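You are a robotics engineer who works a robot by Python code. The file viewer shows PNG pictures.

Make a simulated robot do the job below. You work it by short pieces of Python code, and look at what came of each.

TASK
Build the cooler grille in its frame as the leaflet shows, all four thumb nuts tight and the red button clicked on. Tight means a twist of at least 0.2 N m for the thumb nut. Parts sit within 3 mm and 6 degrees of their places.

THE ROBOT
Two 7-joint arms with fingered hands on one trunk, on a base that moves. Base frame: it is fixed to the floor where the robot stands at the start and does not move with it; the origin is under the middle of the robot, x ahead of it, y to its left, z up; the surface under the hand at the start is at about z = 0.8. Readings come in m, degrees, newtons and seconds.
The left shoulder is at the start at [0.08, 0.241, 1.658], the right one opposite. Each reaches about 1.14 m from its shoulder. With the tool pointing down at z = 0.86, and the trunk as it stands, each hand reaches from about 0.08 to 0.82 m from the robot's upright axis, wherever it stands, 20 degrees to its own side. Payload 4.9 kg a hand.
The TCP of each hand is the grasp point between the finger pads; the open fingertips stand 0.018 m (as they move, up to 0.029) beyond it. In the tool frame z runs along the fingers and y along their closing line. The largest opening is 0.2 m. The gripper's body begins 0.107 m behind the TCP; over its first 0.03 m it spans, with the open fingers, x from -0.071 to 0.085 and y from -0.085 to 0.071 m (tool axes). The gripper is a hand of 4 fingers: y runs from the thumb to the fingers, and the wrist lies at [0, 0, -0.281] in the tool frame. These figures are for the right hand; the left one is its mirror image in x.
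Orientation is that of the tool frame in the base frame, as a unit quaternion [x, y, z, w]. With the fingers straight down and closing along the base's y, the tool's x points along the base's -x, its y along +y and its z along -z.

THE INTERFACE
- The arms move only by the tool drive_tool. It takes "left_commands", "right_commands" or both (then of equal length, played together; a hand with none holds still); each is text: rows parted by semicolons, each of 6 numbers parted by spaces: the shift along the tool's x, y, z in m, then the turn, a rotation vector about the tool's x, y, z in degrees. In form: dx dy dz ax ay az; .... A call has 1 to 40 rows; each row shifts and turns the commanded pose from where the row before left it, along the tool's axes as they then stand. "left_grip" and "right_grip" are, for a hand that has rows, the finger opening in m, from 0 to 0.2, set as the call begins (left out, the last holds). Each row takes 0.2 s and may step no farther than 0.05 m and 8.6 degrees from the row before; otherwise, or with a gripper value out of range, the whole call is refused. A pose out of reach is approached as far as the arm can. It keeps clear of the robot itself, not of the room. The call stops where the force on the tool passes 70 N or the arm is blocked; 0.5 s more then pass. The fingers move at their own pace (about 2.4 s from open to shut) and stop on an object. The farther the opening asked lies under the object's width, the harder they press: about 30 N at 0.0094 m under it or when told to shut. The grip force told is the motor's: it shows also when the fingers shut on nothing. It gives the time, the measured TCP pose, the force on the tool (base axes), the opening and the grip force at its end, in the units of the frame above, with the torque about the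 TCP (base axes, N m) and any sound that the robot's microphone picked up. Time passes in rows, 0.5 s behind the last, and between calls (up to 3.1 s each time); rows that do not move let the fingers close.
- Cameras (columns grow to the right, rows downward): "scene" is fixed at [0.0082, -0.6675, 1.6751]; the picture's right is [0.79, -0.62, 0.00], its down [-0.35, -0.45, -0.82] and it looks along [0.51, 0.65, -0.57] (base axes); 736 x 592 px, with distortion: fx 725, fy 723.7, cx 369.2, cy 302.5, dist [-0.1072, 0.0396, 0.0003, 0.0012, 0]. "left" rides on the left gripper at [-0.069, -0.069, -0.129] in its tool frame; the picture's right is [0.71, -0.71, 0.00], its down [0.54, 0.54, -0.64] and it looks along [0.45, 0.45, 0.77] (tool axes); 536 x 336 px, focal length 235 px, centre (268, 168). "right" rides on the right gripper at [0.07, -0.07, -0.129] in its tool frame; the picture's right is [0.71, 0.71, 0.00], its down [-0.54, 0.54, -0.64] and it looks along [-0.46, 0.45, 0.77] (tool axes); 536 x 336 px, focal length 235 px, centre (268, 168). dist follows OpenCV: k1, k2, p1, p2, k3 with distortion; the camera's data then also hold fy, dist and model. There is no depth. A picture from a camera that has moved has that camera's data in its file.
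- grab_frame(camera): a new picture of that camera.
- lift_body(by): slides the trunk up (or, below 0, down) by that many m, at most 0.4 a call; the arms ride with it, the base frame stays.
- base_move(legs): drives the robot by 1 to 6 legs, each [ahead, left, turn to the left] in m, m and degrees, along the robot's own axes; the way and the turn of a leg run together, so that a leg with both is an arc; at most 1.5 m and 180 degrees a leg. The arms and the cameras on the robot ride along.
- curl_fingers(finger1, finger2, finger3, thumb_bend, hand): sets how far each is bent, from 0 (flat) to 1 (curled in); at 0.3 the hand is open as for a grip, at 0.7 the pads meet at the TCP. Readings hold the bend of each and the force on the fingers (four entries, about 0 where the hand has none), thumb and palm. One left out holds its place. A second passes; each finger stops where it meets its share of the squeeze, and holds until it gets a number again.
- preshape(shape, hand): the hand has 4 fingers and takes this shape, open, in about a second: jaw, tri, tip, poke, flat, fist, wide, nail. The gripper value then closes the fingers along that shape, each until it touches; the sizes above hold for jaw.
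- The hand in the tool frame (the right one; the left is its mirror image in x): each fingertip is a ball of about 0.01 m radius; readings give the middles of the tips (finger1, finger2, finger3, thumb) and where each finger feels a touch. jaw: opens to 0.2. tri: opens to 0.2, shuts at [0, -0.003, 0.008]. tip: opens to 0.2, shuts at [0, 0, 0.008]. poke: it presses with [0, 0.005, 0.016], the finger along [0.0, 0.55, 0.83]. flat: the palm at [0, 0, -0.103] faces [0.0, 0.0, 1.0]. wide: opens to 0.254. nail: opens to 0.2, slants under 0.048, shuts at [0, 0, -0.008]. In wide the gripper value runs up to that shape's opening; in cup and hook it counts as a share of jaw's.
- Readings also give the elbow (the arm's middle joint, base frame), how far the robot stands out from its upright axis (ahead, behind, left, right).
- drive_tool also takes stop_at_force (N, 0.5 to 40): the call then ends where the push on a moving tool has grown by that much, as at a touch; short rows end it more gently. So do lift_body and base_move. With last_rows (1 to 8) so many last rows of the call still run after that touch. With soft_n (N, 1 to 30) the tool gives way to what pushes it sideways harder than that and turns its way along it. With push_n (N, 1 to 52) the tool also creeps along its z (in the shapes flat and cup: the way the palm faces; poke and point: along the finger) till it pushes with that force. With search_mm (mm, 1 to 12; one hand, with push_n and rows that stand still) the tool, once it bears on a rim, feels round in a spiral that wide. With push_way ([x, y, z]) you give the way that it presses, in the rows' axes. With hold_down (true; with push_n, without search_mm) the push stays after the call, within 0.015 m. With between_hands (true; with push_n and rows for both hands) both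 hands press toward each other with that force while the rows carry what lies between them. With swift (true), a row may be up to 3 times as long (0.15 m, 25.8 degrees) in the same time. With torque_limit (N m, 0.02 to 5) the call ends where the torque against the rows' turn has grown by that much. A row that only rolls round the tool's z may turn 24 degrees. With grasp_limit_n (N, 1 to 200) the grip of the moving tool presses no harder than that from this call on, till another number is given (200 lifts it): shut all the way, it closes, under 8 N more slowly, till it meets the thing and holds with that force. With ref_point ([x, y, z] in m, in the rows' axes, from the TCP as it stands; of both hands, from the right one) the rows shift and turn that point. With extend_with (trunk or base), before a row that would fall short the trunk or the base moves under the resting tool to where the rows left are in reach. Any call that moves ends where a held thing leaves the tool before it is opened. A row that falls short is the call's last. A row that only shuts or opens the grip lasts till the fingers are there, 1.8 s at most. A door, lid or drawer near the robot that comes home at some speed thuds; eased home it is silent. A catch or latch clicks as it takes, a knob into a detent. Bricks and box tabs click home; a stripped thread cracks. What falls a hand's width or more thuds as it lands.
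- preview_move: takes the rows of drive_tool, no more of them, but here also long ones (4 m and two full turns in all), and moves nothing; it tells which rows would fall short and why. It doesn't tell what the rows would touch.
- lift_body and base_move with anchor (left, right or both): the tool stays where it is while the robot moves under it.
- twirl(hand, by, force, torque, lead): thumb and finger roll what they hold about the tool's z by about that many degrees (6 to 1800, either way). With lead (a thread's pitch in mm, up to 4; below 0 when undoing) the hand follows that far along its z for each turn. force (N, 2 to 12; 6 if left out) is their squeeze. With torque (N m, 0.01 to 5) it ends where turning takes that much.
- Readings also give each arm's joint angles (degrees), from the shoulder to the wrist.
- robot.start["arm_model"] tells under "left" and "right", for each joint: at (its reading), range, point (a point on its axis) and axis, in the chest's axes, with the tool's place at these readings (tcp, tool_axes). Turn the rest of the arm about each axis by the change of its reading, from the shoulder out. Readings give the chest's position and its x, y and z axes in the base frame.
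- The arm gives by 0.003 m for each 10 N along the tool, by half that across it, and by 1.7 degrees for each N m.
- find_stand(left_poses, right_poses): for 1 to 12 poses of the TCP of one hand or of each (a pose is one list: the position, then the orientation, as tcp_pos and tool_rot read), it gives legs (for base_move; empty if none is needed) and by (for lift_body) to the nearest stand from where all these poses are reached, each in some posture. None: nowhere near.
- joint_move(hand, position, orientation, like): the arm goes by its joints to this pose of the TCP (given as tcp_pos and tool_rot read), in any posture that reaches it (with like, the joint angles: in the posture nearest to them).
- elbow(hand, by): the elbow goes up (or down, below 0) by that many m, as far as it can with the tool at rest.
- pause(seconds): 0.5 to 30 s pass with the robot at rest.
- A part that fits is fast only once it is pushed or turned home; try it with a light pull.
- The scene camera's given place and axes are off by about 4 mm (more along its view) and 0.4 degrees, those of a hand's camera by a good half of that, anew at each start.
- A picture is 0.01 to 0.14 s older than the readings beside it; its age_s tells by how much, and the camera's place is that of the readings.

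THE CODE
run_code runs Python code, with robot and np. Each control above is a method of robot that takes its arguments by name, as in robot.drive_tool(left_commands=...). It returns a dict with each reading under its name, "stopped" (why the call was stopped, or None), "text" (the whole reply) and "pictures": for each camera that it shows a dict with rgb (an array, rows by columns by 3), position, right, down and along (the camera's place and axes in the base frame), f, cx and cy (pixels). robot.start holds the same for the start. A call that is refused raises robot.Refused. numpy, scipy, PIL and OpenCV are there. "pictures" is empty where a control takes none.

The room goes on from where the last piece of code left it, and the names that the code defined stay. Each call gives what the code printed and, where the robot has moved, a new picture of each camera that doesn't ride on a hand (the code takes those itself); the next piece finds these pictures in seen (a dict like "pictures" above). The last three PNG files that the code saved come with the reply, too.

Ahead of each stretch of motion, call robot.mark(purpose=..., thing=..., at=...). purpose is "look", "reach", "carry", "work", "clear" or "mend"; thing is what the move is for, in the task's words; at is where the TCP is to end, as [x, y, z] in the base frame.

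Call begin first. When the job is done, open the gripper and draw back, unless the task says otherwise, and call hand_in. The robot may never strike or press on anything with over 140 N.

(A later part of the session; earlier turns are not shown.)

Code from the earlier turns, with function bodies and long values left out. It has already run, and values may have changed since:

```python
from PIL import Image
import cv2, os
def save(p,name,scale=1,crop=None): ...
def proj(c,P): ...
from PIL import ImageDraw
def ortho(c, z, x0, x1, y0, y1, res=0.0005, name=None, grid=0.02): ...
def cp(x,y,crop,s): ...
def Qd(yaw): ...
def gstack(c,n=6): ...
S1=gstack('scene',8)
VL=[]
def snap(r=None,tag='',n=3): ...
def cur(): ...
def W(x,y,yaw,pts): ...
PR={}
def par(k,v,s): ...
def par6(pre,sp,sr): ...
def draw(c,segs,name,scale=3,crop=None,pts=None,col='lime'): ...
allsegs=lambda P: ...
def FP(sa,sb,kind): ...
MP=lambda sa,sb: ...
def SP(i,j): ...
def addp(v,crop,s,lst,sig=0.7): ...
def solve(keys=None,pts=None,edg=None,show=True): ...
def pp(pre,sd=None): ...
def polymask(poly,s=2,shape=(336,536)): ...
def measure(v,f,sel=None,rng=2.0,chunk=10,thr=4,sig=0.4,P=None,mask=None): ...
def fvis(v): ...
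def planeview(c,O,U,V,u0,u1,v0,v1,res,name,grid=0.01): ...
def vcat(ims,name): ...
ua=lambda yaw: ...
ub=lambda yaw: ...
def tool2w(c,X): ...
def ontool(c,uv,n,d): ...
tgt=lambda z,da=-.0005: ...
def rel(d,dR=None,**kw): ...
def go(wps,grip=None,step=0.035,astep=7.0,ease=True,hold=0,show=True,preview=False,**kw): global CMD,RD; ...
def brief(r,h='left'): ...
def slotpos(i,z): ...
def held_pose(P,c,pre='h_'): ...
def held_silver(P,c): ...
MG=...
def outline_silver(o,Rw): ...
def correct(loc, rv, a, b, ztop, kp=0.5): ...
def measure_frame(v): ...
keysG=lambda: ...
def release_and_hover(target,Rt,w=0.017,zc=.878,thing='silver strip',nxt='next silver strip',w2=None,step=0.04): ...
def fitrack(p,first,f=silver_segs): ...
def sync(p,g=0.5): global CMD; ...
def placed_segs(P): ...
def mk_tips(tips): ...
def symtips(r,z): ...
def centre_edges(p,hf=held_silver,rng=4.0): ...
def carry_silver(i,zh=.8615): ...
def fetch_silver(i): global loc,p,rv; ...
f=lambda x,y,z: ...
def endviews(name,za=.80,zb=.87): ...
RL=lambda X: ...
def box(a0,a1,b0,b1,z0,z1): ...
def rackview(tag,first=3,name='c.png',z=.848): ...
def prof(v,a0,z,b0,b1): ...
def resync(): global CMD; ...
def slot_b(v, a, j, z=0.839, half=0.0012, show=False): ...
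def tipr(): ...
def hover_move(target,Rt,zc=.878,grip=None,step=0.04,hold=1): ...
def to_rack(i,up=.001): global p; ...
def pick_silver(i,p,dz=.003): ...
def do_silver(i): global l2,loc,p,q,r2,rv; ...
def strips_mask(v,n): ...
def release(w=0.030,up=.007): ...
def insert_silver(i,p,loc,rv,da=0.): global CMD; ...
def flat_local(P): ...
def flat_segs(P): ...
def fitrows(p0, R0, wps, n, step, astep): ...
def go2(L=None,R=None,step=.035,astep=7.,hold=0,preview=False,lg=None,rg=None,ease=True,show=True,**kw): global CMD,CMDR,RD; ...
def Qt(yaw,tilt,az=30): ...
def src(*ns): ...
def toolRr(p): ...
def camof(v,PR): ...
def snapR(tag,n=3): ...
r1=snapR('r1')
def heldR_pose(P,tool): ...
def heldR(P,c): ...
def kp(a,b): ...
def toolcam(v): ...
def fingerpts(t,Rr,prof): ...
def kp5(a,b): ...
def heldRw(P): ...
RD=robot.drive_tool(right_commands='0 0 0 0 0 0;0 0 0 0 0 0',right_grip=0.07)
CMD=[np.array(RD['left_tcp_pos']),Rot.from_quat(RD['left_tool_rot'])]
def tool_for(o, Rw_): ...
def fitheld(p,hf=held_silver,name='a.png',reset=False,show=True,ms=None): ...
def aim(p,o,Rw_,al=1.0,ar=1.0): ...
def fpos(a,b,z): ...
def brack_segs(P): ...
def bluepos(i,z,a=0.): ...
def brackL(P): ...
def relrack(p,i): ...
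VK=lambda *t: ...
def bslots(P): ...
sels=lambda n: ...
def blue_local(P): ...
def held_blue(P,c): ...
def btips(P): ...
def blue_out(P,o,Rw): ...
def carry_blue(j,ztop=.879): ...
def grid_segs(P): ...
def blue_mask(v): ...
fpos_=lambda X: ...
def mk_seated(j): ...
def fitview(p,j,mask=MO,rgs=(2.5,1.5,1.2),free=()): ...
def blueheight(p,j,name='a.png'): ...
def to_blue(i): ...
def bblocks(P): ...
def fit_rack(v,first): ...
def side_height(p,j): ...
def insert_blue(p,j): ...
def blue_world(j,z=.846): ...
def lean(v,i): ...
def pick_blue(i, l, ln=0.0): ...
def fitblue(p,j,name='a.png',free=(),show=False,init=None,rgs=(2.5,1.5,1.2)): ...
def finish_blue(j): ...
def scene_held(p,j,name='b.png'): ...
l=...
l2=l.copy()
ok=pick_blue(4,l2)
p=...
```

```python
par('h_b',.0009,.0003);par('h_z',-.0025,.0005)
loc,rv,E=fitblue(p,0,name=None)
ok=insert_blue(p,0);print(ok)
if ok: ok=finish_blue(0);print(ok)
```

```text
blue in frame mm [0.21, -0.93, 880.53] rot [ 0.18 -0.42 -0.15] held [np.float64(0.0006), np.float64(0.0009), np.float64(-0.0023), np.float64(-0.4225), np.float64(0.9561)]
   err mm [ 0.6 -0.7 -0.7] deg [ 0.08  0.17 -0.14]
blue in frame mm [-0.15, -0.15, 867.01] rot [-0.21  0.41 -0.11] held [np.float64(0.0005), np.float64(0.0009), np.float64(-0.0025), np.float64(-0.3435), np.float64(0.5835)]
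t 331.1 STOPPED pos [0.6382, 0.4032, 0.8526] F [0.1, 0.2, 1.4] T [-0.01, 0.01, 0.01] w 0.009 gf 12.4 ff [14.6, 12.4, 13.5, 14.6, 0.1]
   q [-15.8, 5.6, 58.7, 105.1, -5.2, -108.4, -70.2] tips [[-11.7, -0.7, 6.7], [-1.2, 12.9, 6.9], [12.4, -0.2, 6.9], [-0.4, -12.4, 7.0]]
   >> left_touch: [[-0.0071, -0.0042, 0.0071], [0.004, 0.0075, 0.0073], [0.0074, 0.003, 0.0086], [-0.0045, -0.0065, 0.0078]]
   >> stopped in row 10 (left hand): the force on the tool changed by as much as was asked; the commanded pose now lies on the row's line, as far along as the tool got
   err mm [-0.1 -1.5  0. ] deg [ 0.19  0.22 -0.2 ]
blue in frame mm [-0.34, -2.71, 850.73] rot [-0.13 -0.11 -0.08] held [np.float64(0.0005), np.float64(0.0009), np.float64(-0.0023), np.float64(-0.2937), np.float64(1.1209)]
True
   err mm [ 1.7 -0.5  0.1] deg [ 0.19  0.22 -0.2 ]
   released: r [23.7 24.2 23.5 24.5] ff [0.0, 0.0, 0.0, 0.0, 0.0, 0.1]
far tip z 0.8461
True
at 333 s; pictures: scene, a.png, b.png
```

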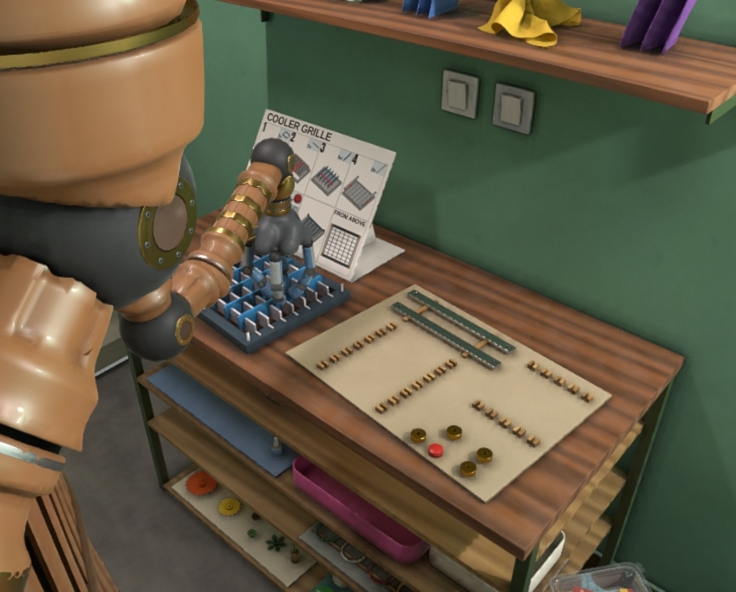

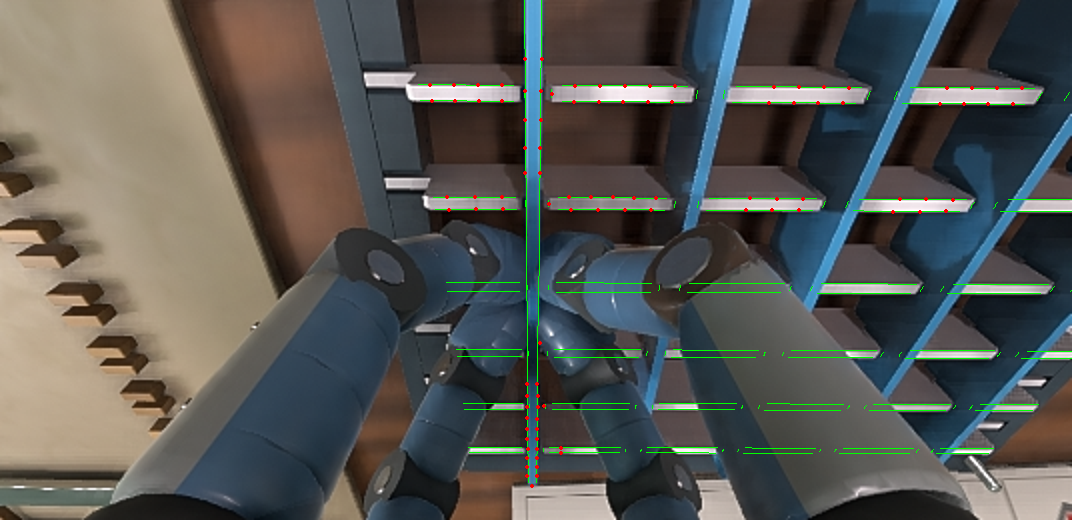

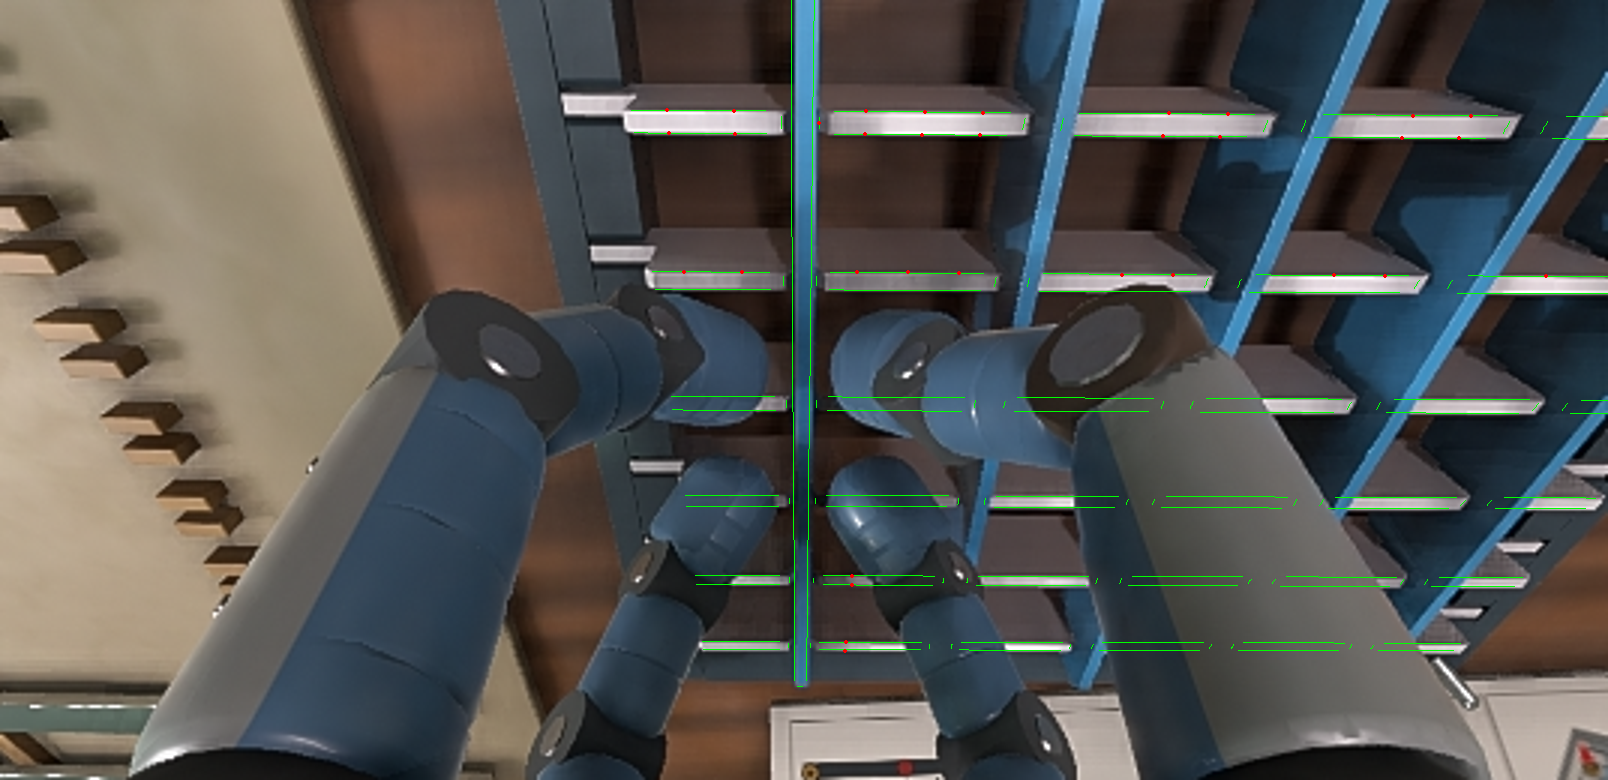

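```python
sc=gstack('scene',6);sc['cal']='sc'
byt={v['tag']:v for v in VL};print([v['tag'] for v in VL][-45:])
cs=camof(sc,PR)
ims=[ortho(cs,.819,.80,.94,-.03,.31,.0003,'a.png',.02)]
vv=[v for v in VL if v['tag'].startswith(('t4','w4','t3'))]
ortho(camof(vv[1],PR),.819,.80,.94,-.03,.15,.0002,'b.png',.01)
ortho(camof(r1,PR),.819,.80,.94,-.03,.31,.0003,'c.png',.02)
```

```text
['l9', 'l10', 'l11', 'l12', 'm1', 'm2', 'm3', 'm4', 'm5', 'b1', 'b2', 'b3', 'b4', 'b5', 'b6', 'b7', 'b8', 't1_77', 'u1_78', 'w1_79', 'c3_80', 'd3_81', 'e3_82', 'f3_83', 't2_84', 'u2_85', 'w2_86', 'c2_87', 'd2_88', 'e2_89', 'f2_90', 't3_91', 'u3_92', 'w3_93', 'c1_94', 'd1_95', 'e1_96', 'f1_97', 't4_98', 'u4_99', 'w4_100', 'c0_101', 'd0_102', 'e0_103', 'f0_104']
at 333 s; pictures: a.png, b.png, c.png
```

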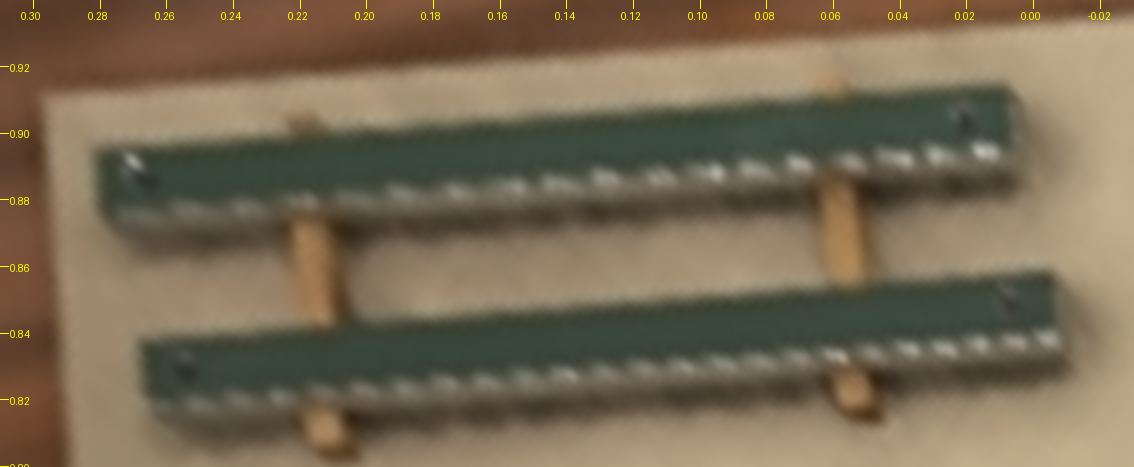

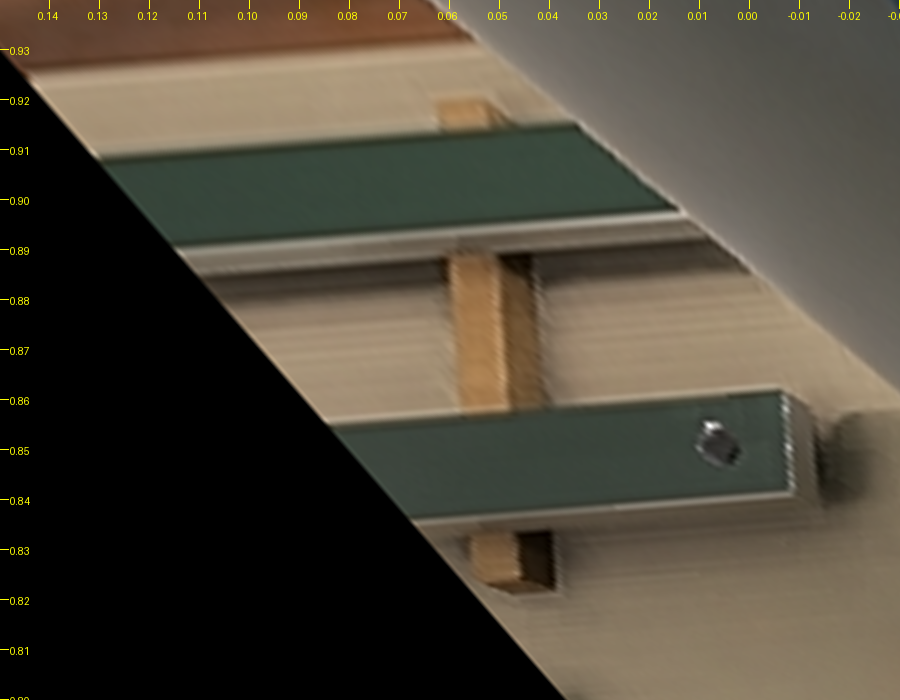

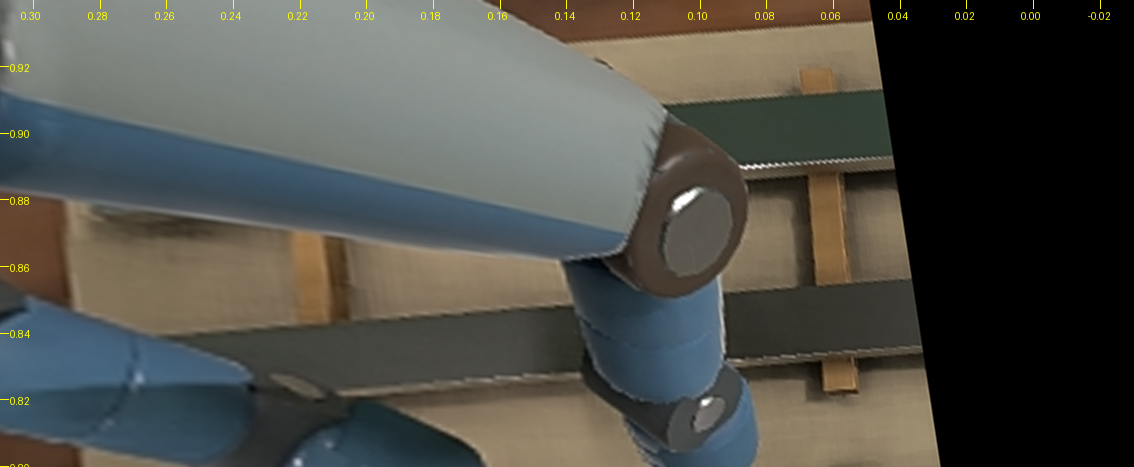

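```python
for k,v,s in(('t_a',.1245,.002),('t_b',.1465,.002),('t_z',.845,.004),('t_r',.003,.0005)): par(k,v,s)
def studpos(sa,sb,z,P=None):
    P=P or PR;return W(P['f_x'],P['f_y'],P['f_yaw'],[sa*P['t_a'],sb*P['t_b'],z])
def circ(C,r,n=16,R_=None):
    th=np.linspace(0,2*np.pi,n+1);X=np.stack([r*np.cos(th),r*np.sin(th),0*th],-1)
    if R_ is not None: X=R_.apply(X)
    X=X+C;return np.stack([X[:-1],X[1:]],1)
def tile(items,name,half=20,sc_=10,cols=4):
    ims=[]
    for c,C,segs,lab in items:
        u=proj(c,C).round().astype(int);cr=(u[0]-half,u[1]-half,u[0]+half,u[1]+half)
        draw(c,segs,'tmp.jpg',sc_,cr);im=Image.open('tmp.jpg').copy();ImageDraw.Draw(im).text((3,3),lab+' '+str(cr[:2]),fill='yellow');ims.append(im)
    s=2*half*sc_;I=Image.new('RGB',(s*min(cols,len(ims)),s*((len(ims)+cols-1)//cols)))
    for i,m in enumerate(ims): I.paste(m,((i%cols)*s,(i//cols)*s))
    I.save(name)
fitview(byt['m5'],0,rgs=()) if 0 else None
its=[]
for tg,sa,sb in(('m1',1,-1),('m2',1,-1),('m4',1,-1),('b7',1,-1),('b8',1,-1),('f1_97',1,-1),('f3_83',1,1),('f0_104',1,1)):
    c=camof(byt[tg],PR);its.append((c,studpos(sa,sb,.834),np.concatenate([circ(studpos(sa,sb,z),PR['t_r']) for z in(PR['f_zt'],PR['t_z'])]),tg))
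tile(its,'a.png')
its=[]
for sa,sb in((1,-1),(-1,-1),(-1,1),(1,1)):
    c=camof(S1,PR);its.append((c,studpos(sa,sb,.834),np.concatenate([circ(studpos(sa,sb,z),PR['t_r']) for z in(PR['f_zt'],PR['t_z'])]),'S1'))
tile(its,'b.png',12,16)
for v in VL:
    c=camof(v,PR)
    for sa,sb in((-1,-1),(-1,1)):
        u=proj(c,studpos(sa,sb,.834))
        if 10<u[0]<526 and 10<u[1]<260 and (MG[int(u[1]),int(u[0])]): print(v['tag'],sa,sb,u.round())
```

```text
start -1 -1 [389.  43.]
lowered -1 -1 [450.  80.]
lowered -1 1 [276. 213.]
f1 -1 -1 [376.  79.]
p1 -1 1 [292. 241.]
at 333 s; pictures: a.png, b.png
```

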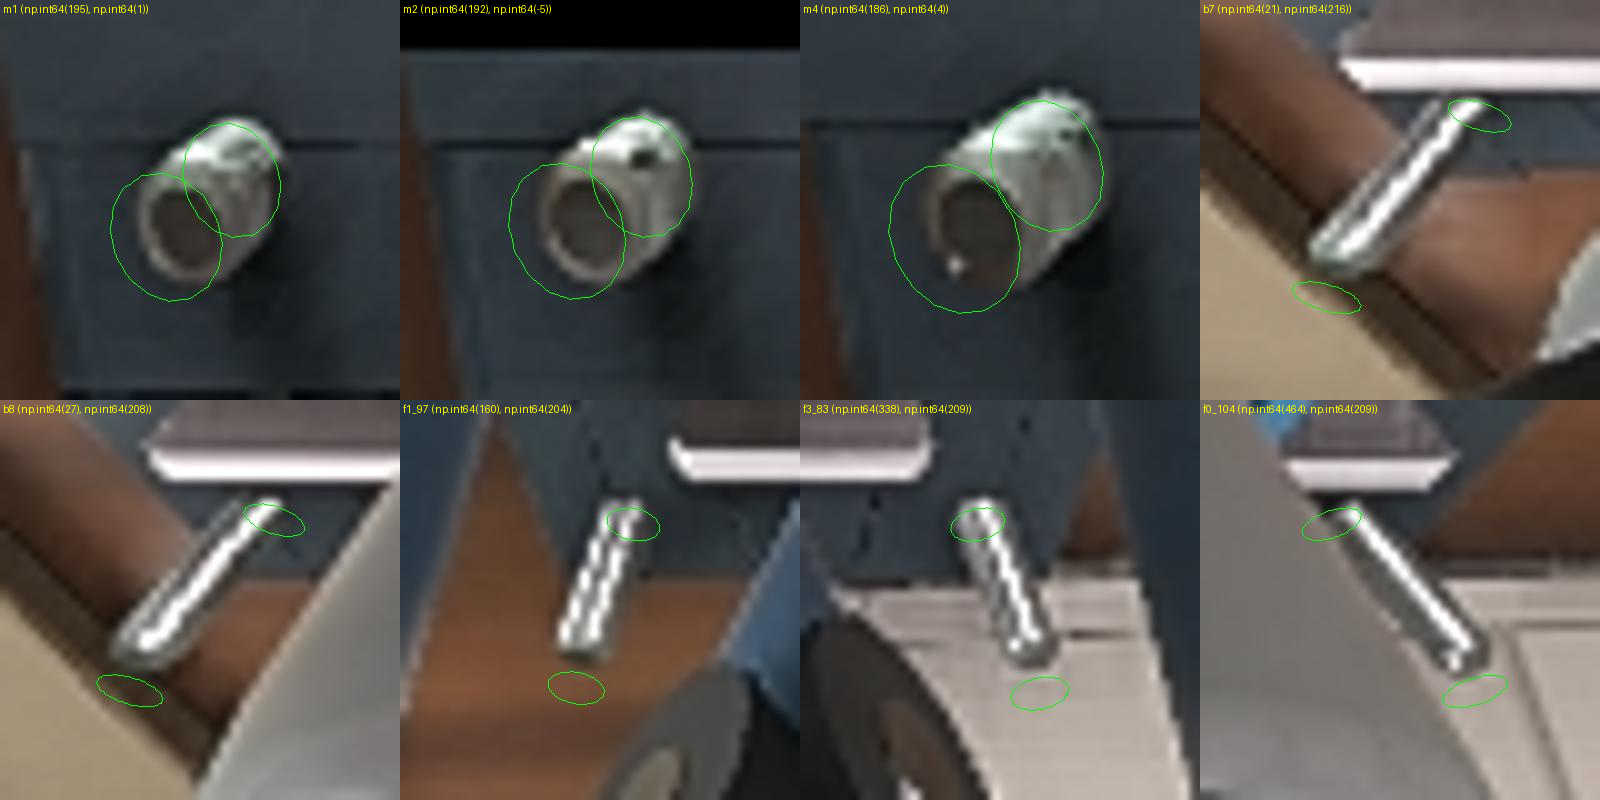

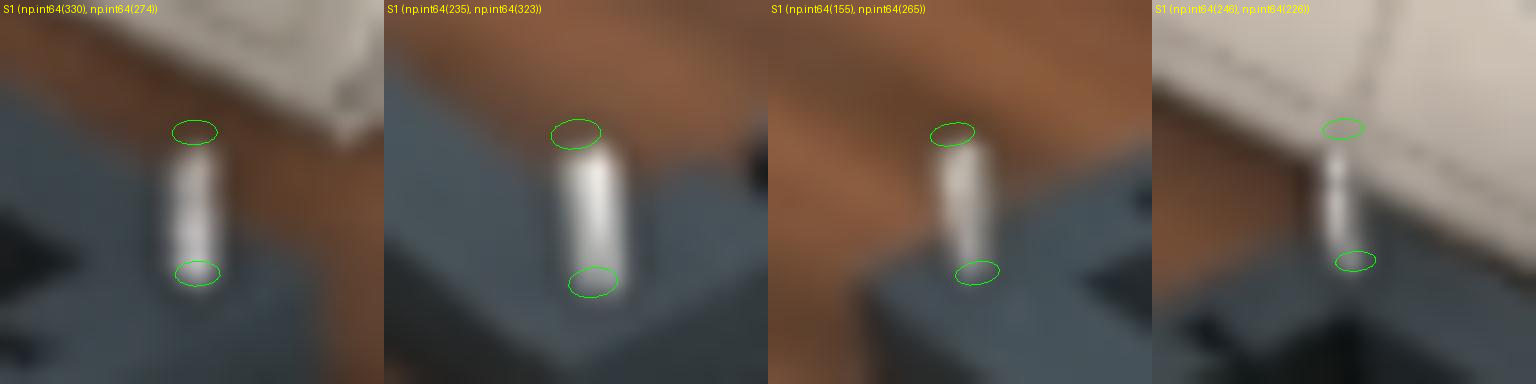

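```python
ob=[('m1',(195,1),1,-1,(182,222),(235,175)),('m2',(192,-5),1,-1,(185,222),(240,172)),('m4',(186,4),1,-1,(177,225),(252,160)),('b7',(21,216),1,-1,(135,262),(265,108)),('b8',(27,208),1,-1,(137,260),(258,110)),('f1_97',(160,204),1,-1,(182,250),(225,115)),('f3_83',(338,209),1,1,(232,257),(182,115)),('f0_104',(464,209),1,1,(268,260),None)]
pts=[]
for tg,cr,sa,sb,ut,ubs in ob:
    pts.append((byt[tg],(lambda sa,sb:lambda P:studpos(sa,sb,P['t_z'],P))(sa,sb),np.array(cp(*ut,cr,10)),.6))
    if ubs: pts.append((byt[tg],(lambda sa,sb:lambda P:studpos(sa,sb,P['f_zt'],P))(sa,sb),np.array(cp(*ubs,cr,10)),.8))
sd=solve(['t_a','t_b','t_z'],pts,[]);pp('t_',sd)
for k,(x,y) in enumerate(((.838,.130),(.894,.143))):
    par('r%d_x'%k,x,.003);par('r%d_y'%k,y,.003);par('r%d_yaw'%k,4.2,.7)
par('r_L',.137,.002);par('r_w',.010,.0007);par('r_z',.819,.002);par('r_t',.004,.001);par('r_h',PR['t_a'],.0005);par('r_hr',.004,.0005)
def bar_local(P):
    L,w,h=P['r_L'],P['r_w'],P['r_h']
    sg=[[[-w,-L+.003,0],[-w,L-.003,0]],[[w,-L+.003,0],[w,L-.003,0]],[[-w+.002,-L,0],[w-.002,-L,0]],[[-w+.002,L,0],[w-.002,L,0]]];nm=['s-','s+','e-','e+']
    for s in(-1,1):
        for g in circ(np.array([0,s*h,0]),P['r_hr'],8): sg.append(g);nm.append('h'+'-+'[s>0])
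    return nm,np.array(sg)
def bars_segs(P):
    nm,sg=bar_local(P);return [n+str(k) for k in(0,1) for n in nm],np.concatenate([W(P['r%d_x'%k],P['r%d_y'%k],P['r%d_yaw'%k],sg+[0,0,P['r_z']]) for k in(0,1)])
vs=[v for v in VL if v['tag'] in('d1','p1_6')]+[v for v in VL if v['tag'].startswith(('k','h'))][-2:]
print([v['tag'] for v in VL][:60])
draw(camof(byt['d1'],PR),bars_segs(PR)[1],'a.png',3,(0,0,300,230))
draw(camof(r1,PR),bars_segs(PR)[1],'b.png',3,(0,0,300,230))
draw(cs,bars_segs(PR)[1],'c.png',8,(380,280,525,380))
```

```text
pt rms 0.84
t_a=0.1240(0.0002)  t_b=0.1469(0.0001)  t_z=0.8418(0.0003)  t_r=0.0030
['start', 'lowered', 'f1', 's1', 's2', 's2b', 's3', 's4', 's5', 's6', 'p1', 'p2', 'r1', 'p1_1', 'p2_1', 'p3_1', 'p4_1', 'r2', 'x1', 'x2', 'x3', 'x4', 'x5', 'x6', 'x7', 'x8', 'x9', 'x10', 'x11', 'x12', 'x13', 'x14', 'x15', 'y1', 'p2_1_34', 'p3_1_35', 'y3', 'r2_37', 'p1_2', 'p2_2_39', 'p3_2_40', 'r3_41', 'p1_3', 'p2_3_43', 'p3_3_44', 'p4_3', 'r4_46', 'p1_4', 'p2_4_48', 'p3_4_49', 'r5_50', 'p1_5', 'p2_5_52', 'p3_5_53', 'r6_54', 'p1_6', 'd1', 'l6', 'l7', 'l8']
at 333 s; pictures: a.png, b.png, c.png
```

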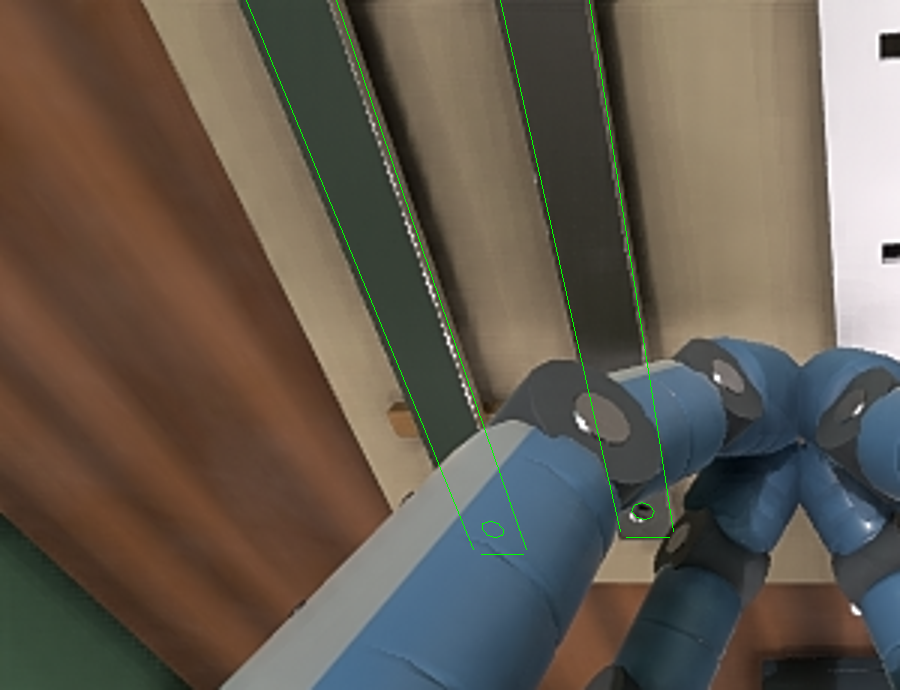

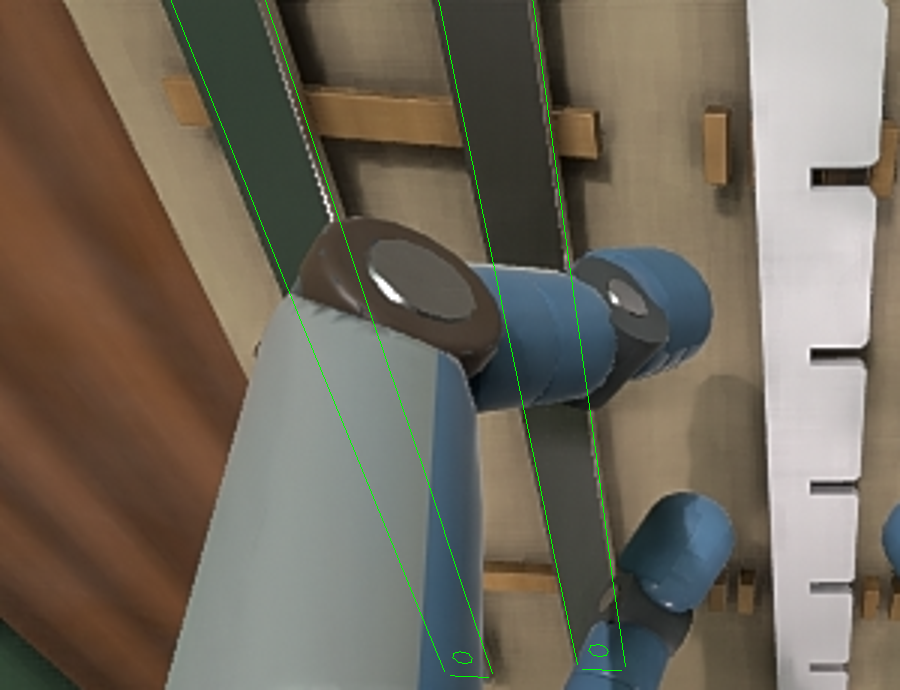

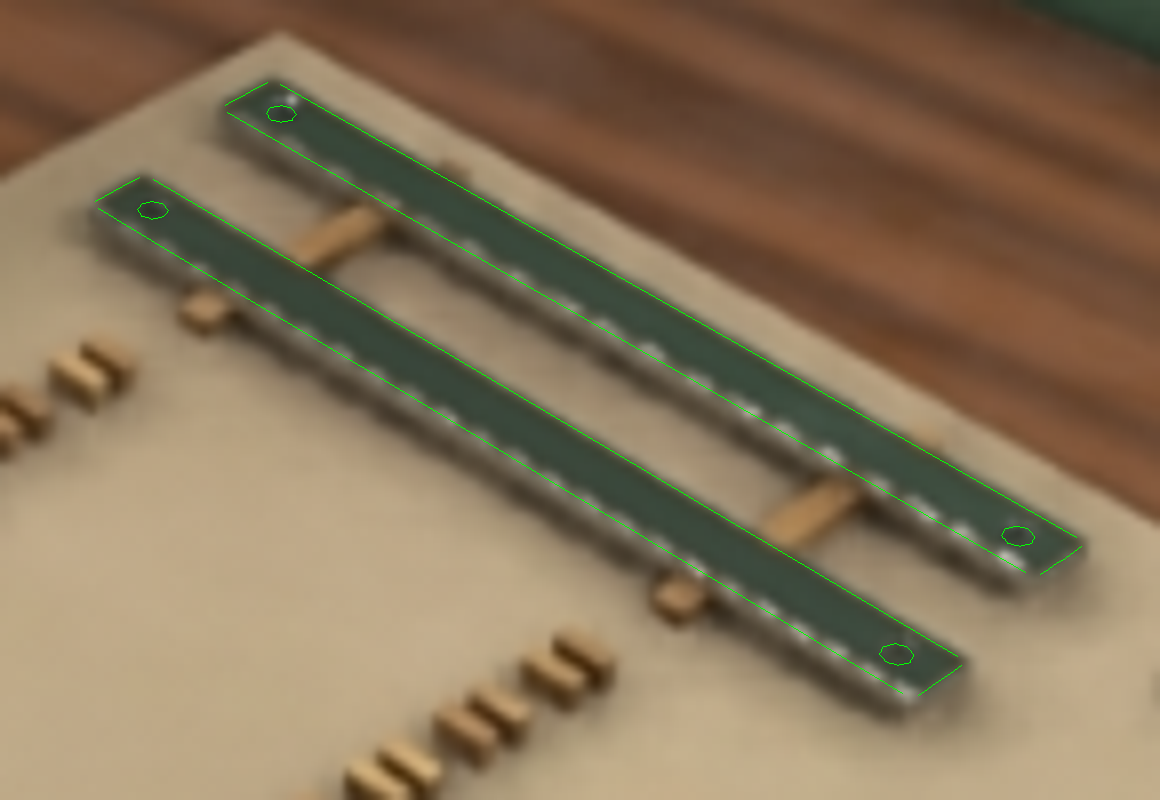

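```python
BK=['r0_x','r0_y','r0_yaw','r1_x','r1_y','r1_yaw','r_z','r_w','r_L']
MD=np.zeros((336,536),np.uint8);MD[:112,:255]=1;MR1=np.zeros((336,536),np.uint8);MR1[:66,:255]=1;MR1[140:190,170:208]=1
for rg in(3,1.5):
    E=[measure(byt['d1'],bars_segs,lambda n:n[:2]=='s+',rng=rg,thr=8,mask=MD),measure(r1,bars_segs,lambda n:n[:2]=='s+',rng=rg,thr=8,mask=MR1),measure(sc,bars_segs,lambda n:n[:2] in('s+','e+','e-'),rng=1.5,thr=6,sig=.7)]
    sd=solve(BK,[],E,show=False)
pp('r',sd)
def barpos(k,z,b=0.): return W(PR['r%d_x'%k],PR['r%d_y'%k],PR['r%d_yaw'%k],[0,b,z])
OFF=PR['f_pi']/2
robot.mark(purpose='reach',thing='clamp bar 1',at=[float(x) for x in barpos(0,.828,-OFF)])
p0=CMD[0].copy()
go([(np.r_[p0[:2],.88],CMD[1]),(np.array([.665,.36,.90]),Qd(-124)),(np.array([.73,.27,.90]),Qd(-110))],step=.03,show=False)
RD=robot.preshape(shape='tip',hand='left');brief(RD);print(RD['left_bend'])
n1=snap(RD,'n1',2);save(n1,'a.png',2)
```

```text
rc_x=0.0001  rc_rx=-0.0781  rc_y=-0.0003  rc_ry=-0.0118  rc_z=0.0024  rc_rz=0.0712  r0_x=0.8393(0.0007)  r0_y=0.1310(0.0013)  r0_yaw=4.4005(0.0821)  r1_x=0.8962(0.0008)  r1_y=0.1444(0.0013)  r1_yaw=4.2510(0.1108)  r_L=0.1374(0.0009)  r_w=0.0102(0.0007)  r_z=0.8185(0.0006)  r_t=0.0040  r_h=0.1240  r_hr=0.0040
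   err mm [ 2.1  0.  -1.9] deg [0.03 0.16 0.05]
t 335.9  pos [0.7321, 0.2701, 0.8981] F [0.1, 0.0, 0.4] T [-0.02, 0.03, 0.0] w 0.191 gf 0.1 ff [0.0, 0.0, 0.1, 0.0, 0.0]
   q [-24.9, 16.0, 55.1, 102.7, -14.1, -111.5, -41.4] tips [[-139.4, 0.5, -8.2], [0.2, 107.8, 8.4], [135.7, 0.5, -4.7], [-0.7, -109.0, 9.3]]
[0.0, 0.31, 0.12, 0.32]
at 336 s; pictures: scene, a.png
```

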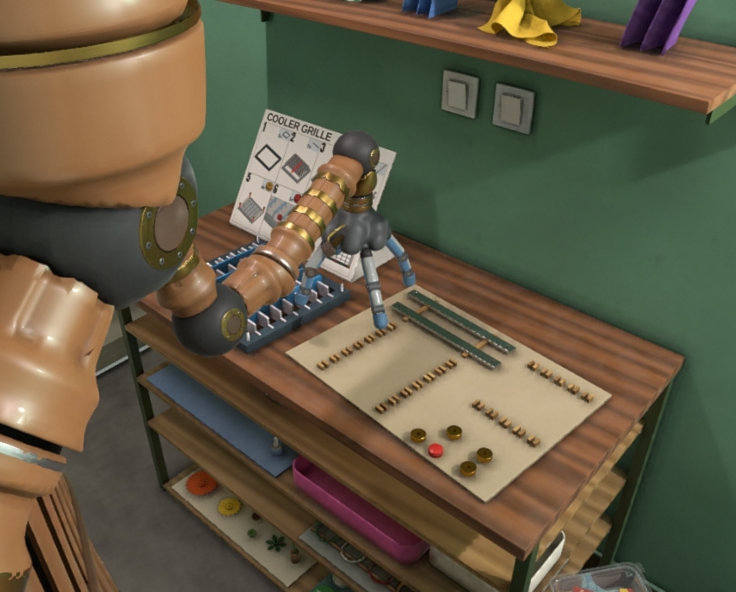

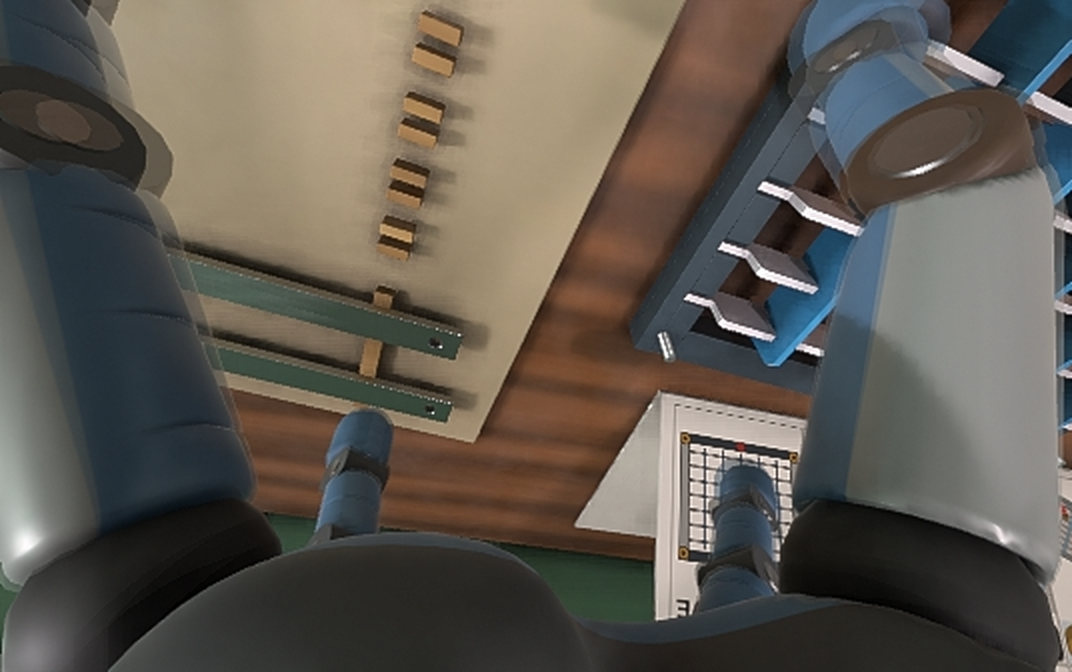

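```python
RP=Qd(PR['r0_yaw']-90)
T=barpos(0,.852,-OFF)+[-.0015,.0007,0]
go([(T+[-.015,.02,.03],RP),(T+[0,0,.012],RP),(T,RP)],step=.02,astep=4,grip=.032,hold=2)
n2=snap(RD,'n2',4);par6('vn2_',.0008,.1);c=camof(n2,PR)
draw(c,bars_segs(PR)[1],'a.png',3,(0,0,536,300));save(n2,'b.png',3,(0,0,536,300))
```

```text
t 339.3  pos [0.841, 0.1147, 0.8518] F [0.5, -0.7, -0.7] T [-0.01, 0.02, 0.0] w 0.0324 gf 0.1 ff [0.0, 0.0, 0.0, 0.0, 0.0]
   q [-28.9, 31.0, 53.9, 78.5, -24.6, -97.2, -6.5] tips [[-141.3, 0.4, -9.4], [-0.9, 18.0, 5.3], [142.5, 0.4, -10.6], [0.2, -23.6, 6.3]]
   err mm [ 2.  -1.2 -0.2] deg [-0.33  0.15  0.22]
at 339 s; pictures: scene, a.png, b.png
```

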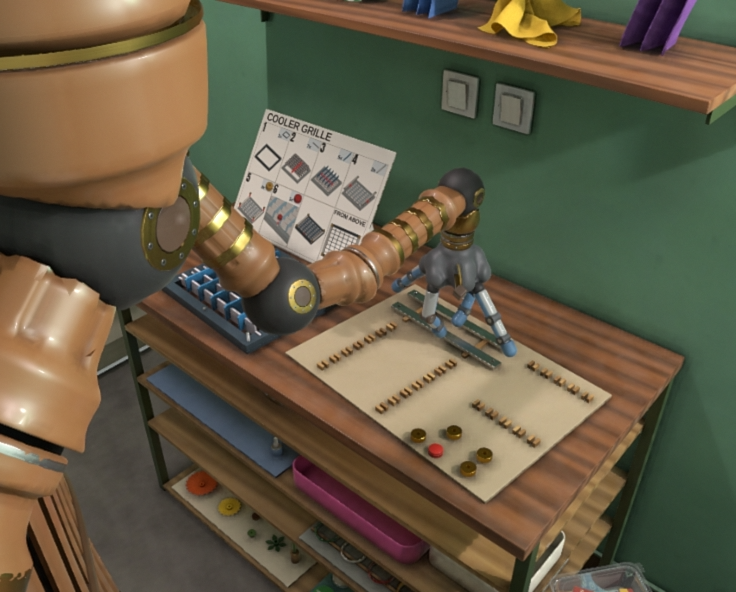

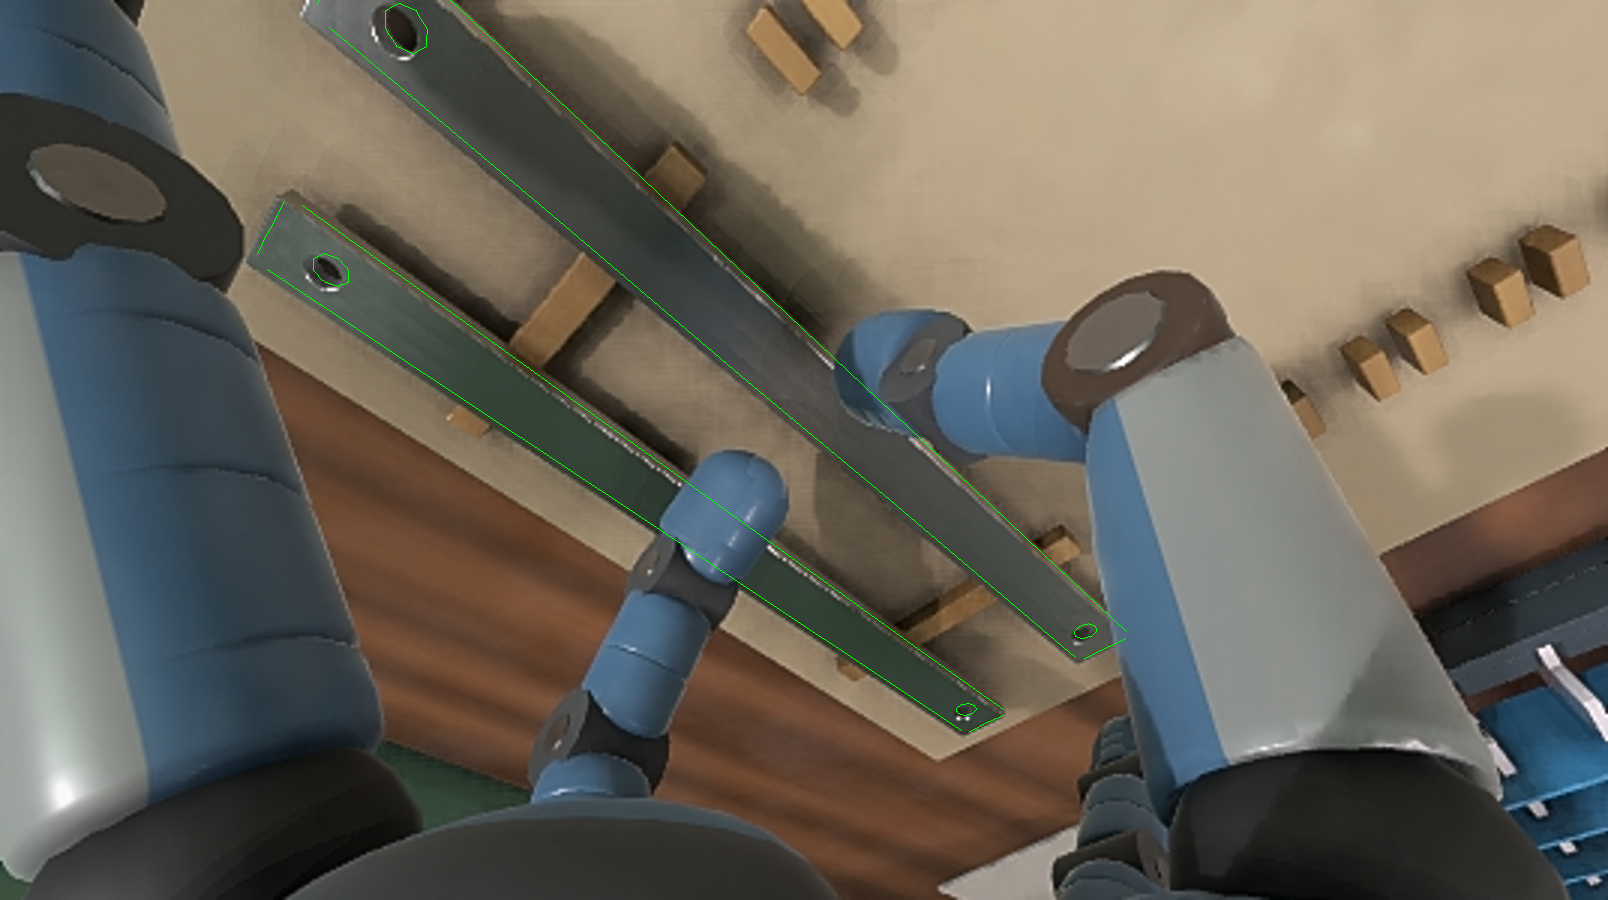

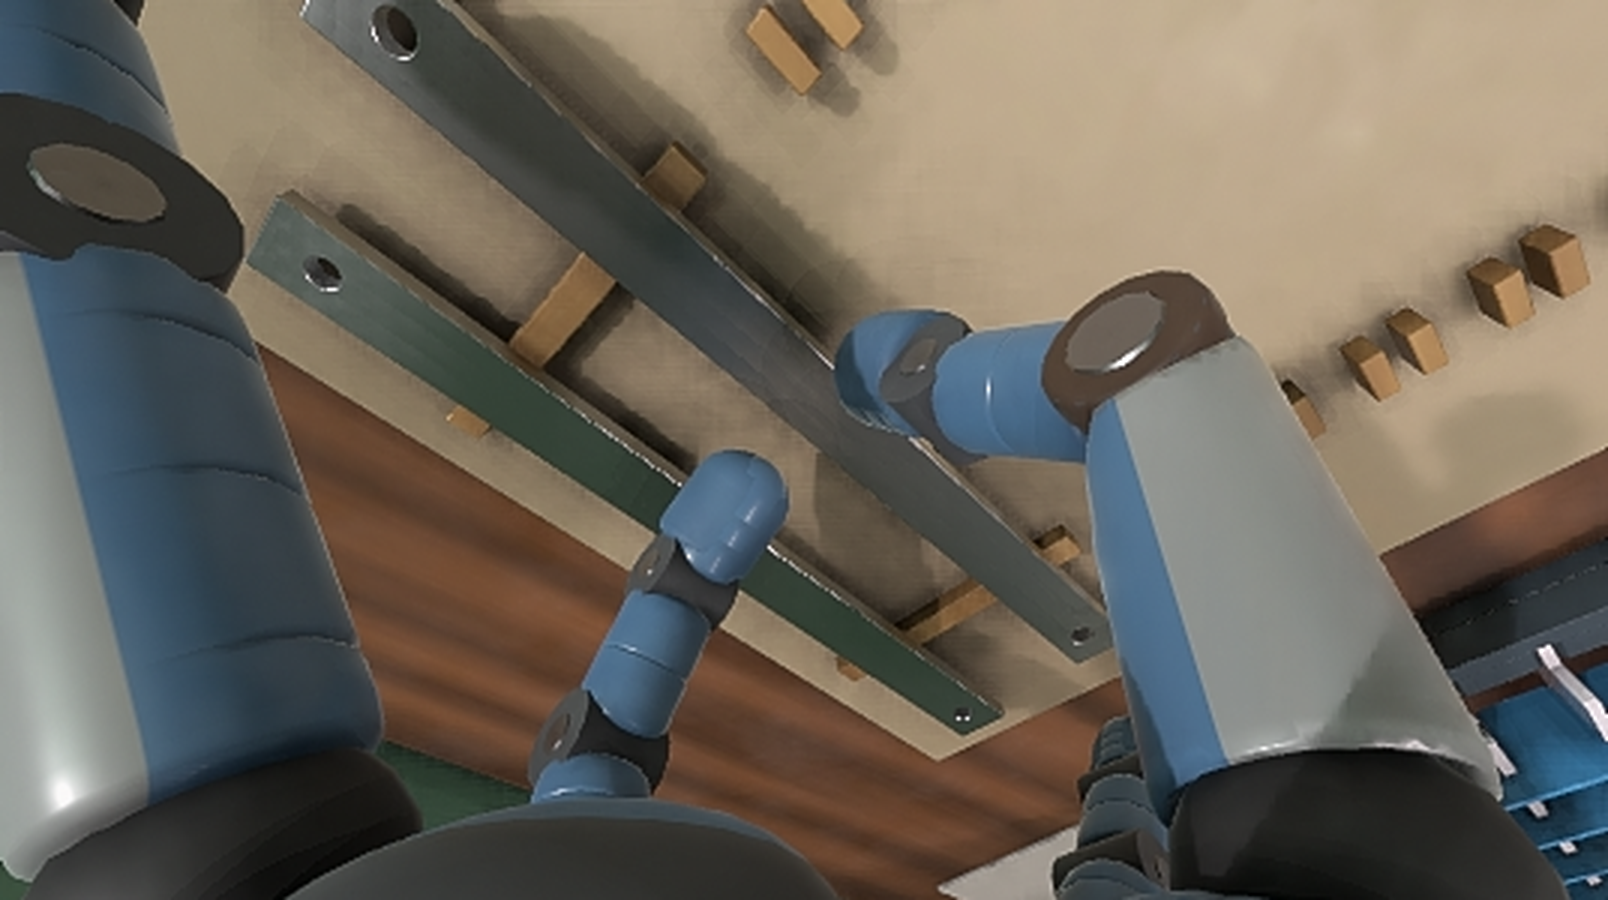

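```python
def hp(k,s): return lambda P:W(P['r%d_x'%k],P['r%d_y'%k],P['r%d_yaw'%k],[0,s*P['r_h'],P['r_z']])
pts=[(n2,hp(k,s),np.array(cp(*u,(0,0),3)),.5) for k,s,u in((0,-1,(395,32)),(0,1,(1081,635)),(1,-1,(323,273)),(1,1,(962,714)))]
for k in BK: par(k,PR[k],.002 if 'yaw' not in k else .4)
par('r_w',.010,.0004);par('r_z',.819,.001)
MT=np.ones((336,536),np.uint8)
for poly in([(270,95),(345,100),(385,80),(420,100),(536,230),(536,336),(340,336),(360,150),(305,160),(270,135)],[(245,145),(268,165),(240,215),(226,270),(170,270),(205,180)],[(0,0),(55,0),(86,80),(134,250),(150,336),(0,336)],[(0,262),(536,262),(536,336),(0,336)]):
    cv2.fillPoly(MT,[np.array(poly)],0)
solve(BK+VK('n2'),pts,[])
for rg in(2,1.2):
    E=[measure(n2,bars_segs,lambda n:n[:2] in('s+','e+','h-'),rng=rg,thr=6,mask=MT)];sd=solve(BK+['r_hr']+VK('n2'),pts,E)
pp('r',sd);c=camof(n2,PR)
def relbar(v,k):
    t,Rr=camof(v,PR)['tool'];l=W(0,0,-PR['r%d_yaw'%k],t-barpos(k,PR['r_z'],-OFF));e=(Rr*Qd(PR['r%d_yaw'%k]-90).inv()).as_rotvec(degrees=True)
    print('tool rel. bar mm',(l*1e3).round(2),'deg',e.round(2));return l,e
l,e=relbar(n2,0)
draw(c,bars_segs(PR)[1],'a.png',8,(90,0,190,60),E[0][4])
O=barpos(1,PR['r_z'])-ua(PR['r1_yaw'])*PR['r_w']
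planeview(c,O,ub(PR['r1_yaw']),[0,0,1],-.145,-.06,-.014,.008,.00007,'b.png',.005)
```

```text
pt rms 0.11
pt rms 0.39
 edge n2 bars_segs 65 med|r| px 0.06
pt rms 0.45
 edge n2 bars_segs 65 med|r| px 0.06
rc_x=0.0001  rc_rx=-0.0781  rc_y=-0.0003  rc_ry=-0.0118  rc_z=0.0024  rc_rz=0.0712  r0_x=0.8404(0.0007)  r0_y=0.1304(0.0007)  r0_yaw=4.4446(0.1103)  r1_x=0.8970(0.0007)  r1_y=0.1437(0.0007)  r1_yaw=4.1977(0.1310)  r_L=0.1376(0.0009)  r_w=0.0103(0.0001)  r_z=0.8195(0.0007)  r_t=0.0040  r_h=0.1240  r_hr=0.0040(0.0001)
tool rel. bar mm [3.0e-02 8.0e-01 3.2e+01] deg [-0.24  0.06  0.17]
at 339 s; pictures: a.png, b.png
```

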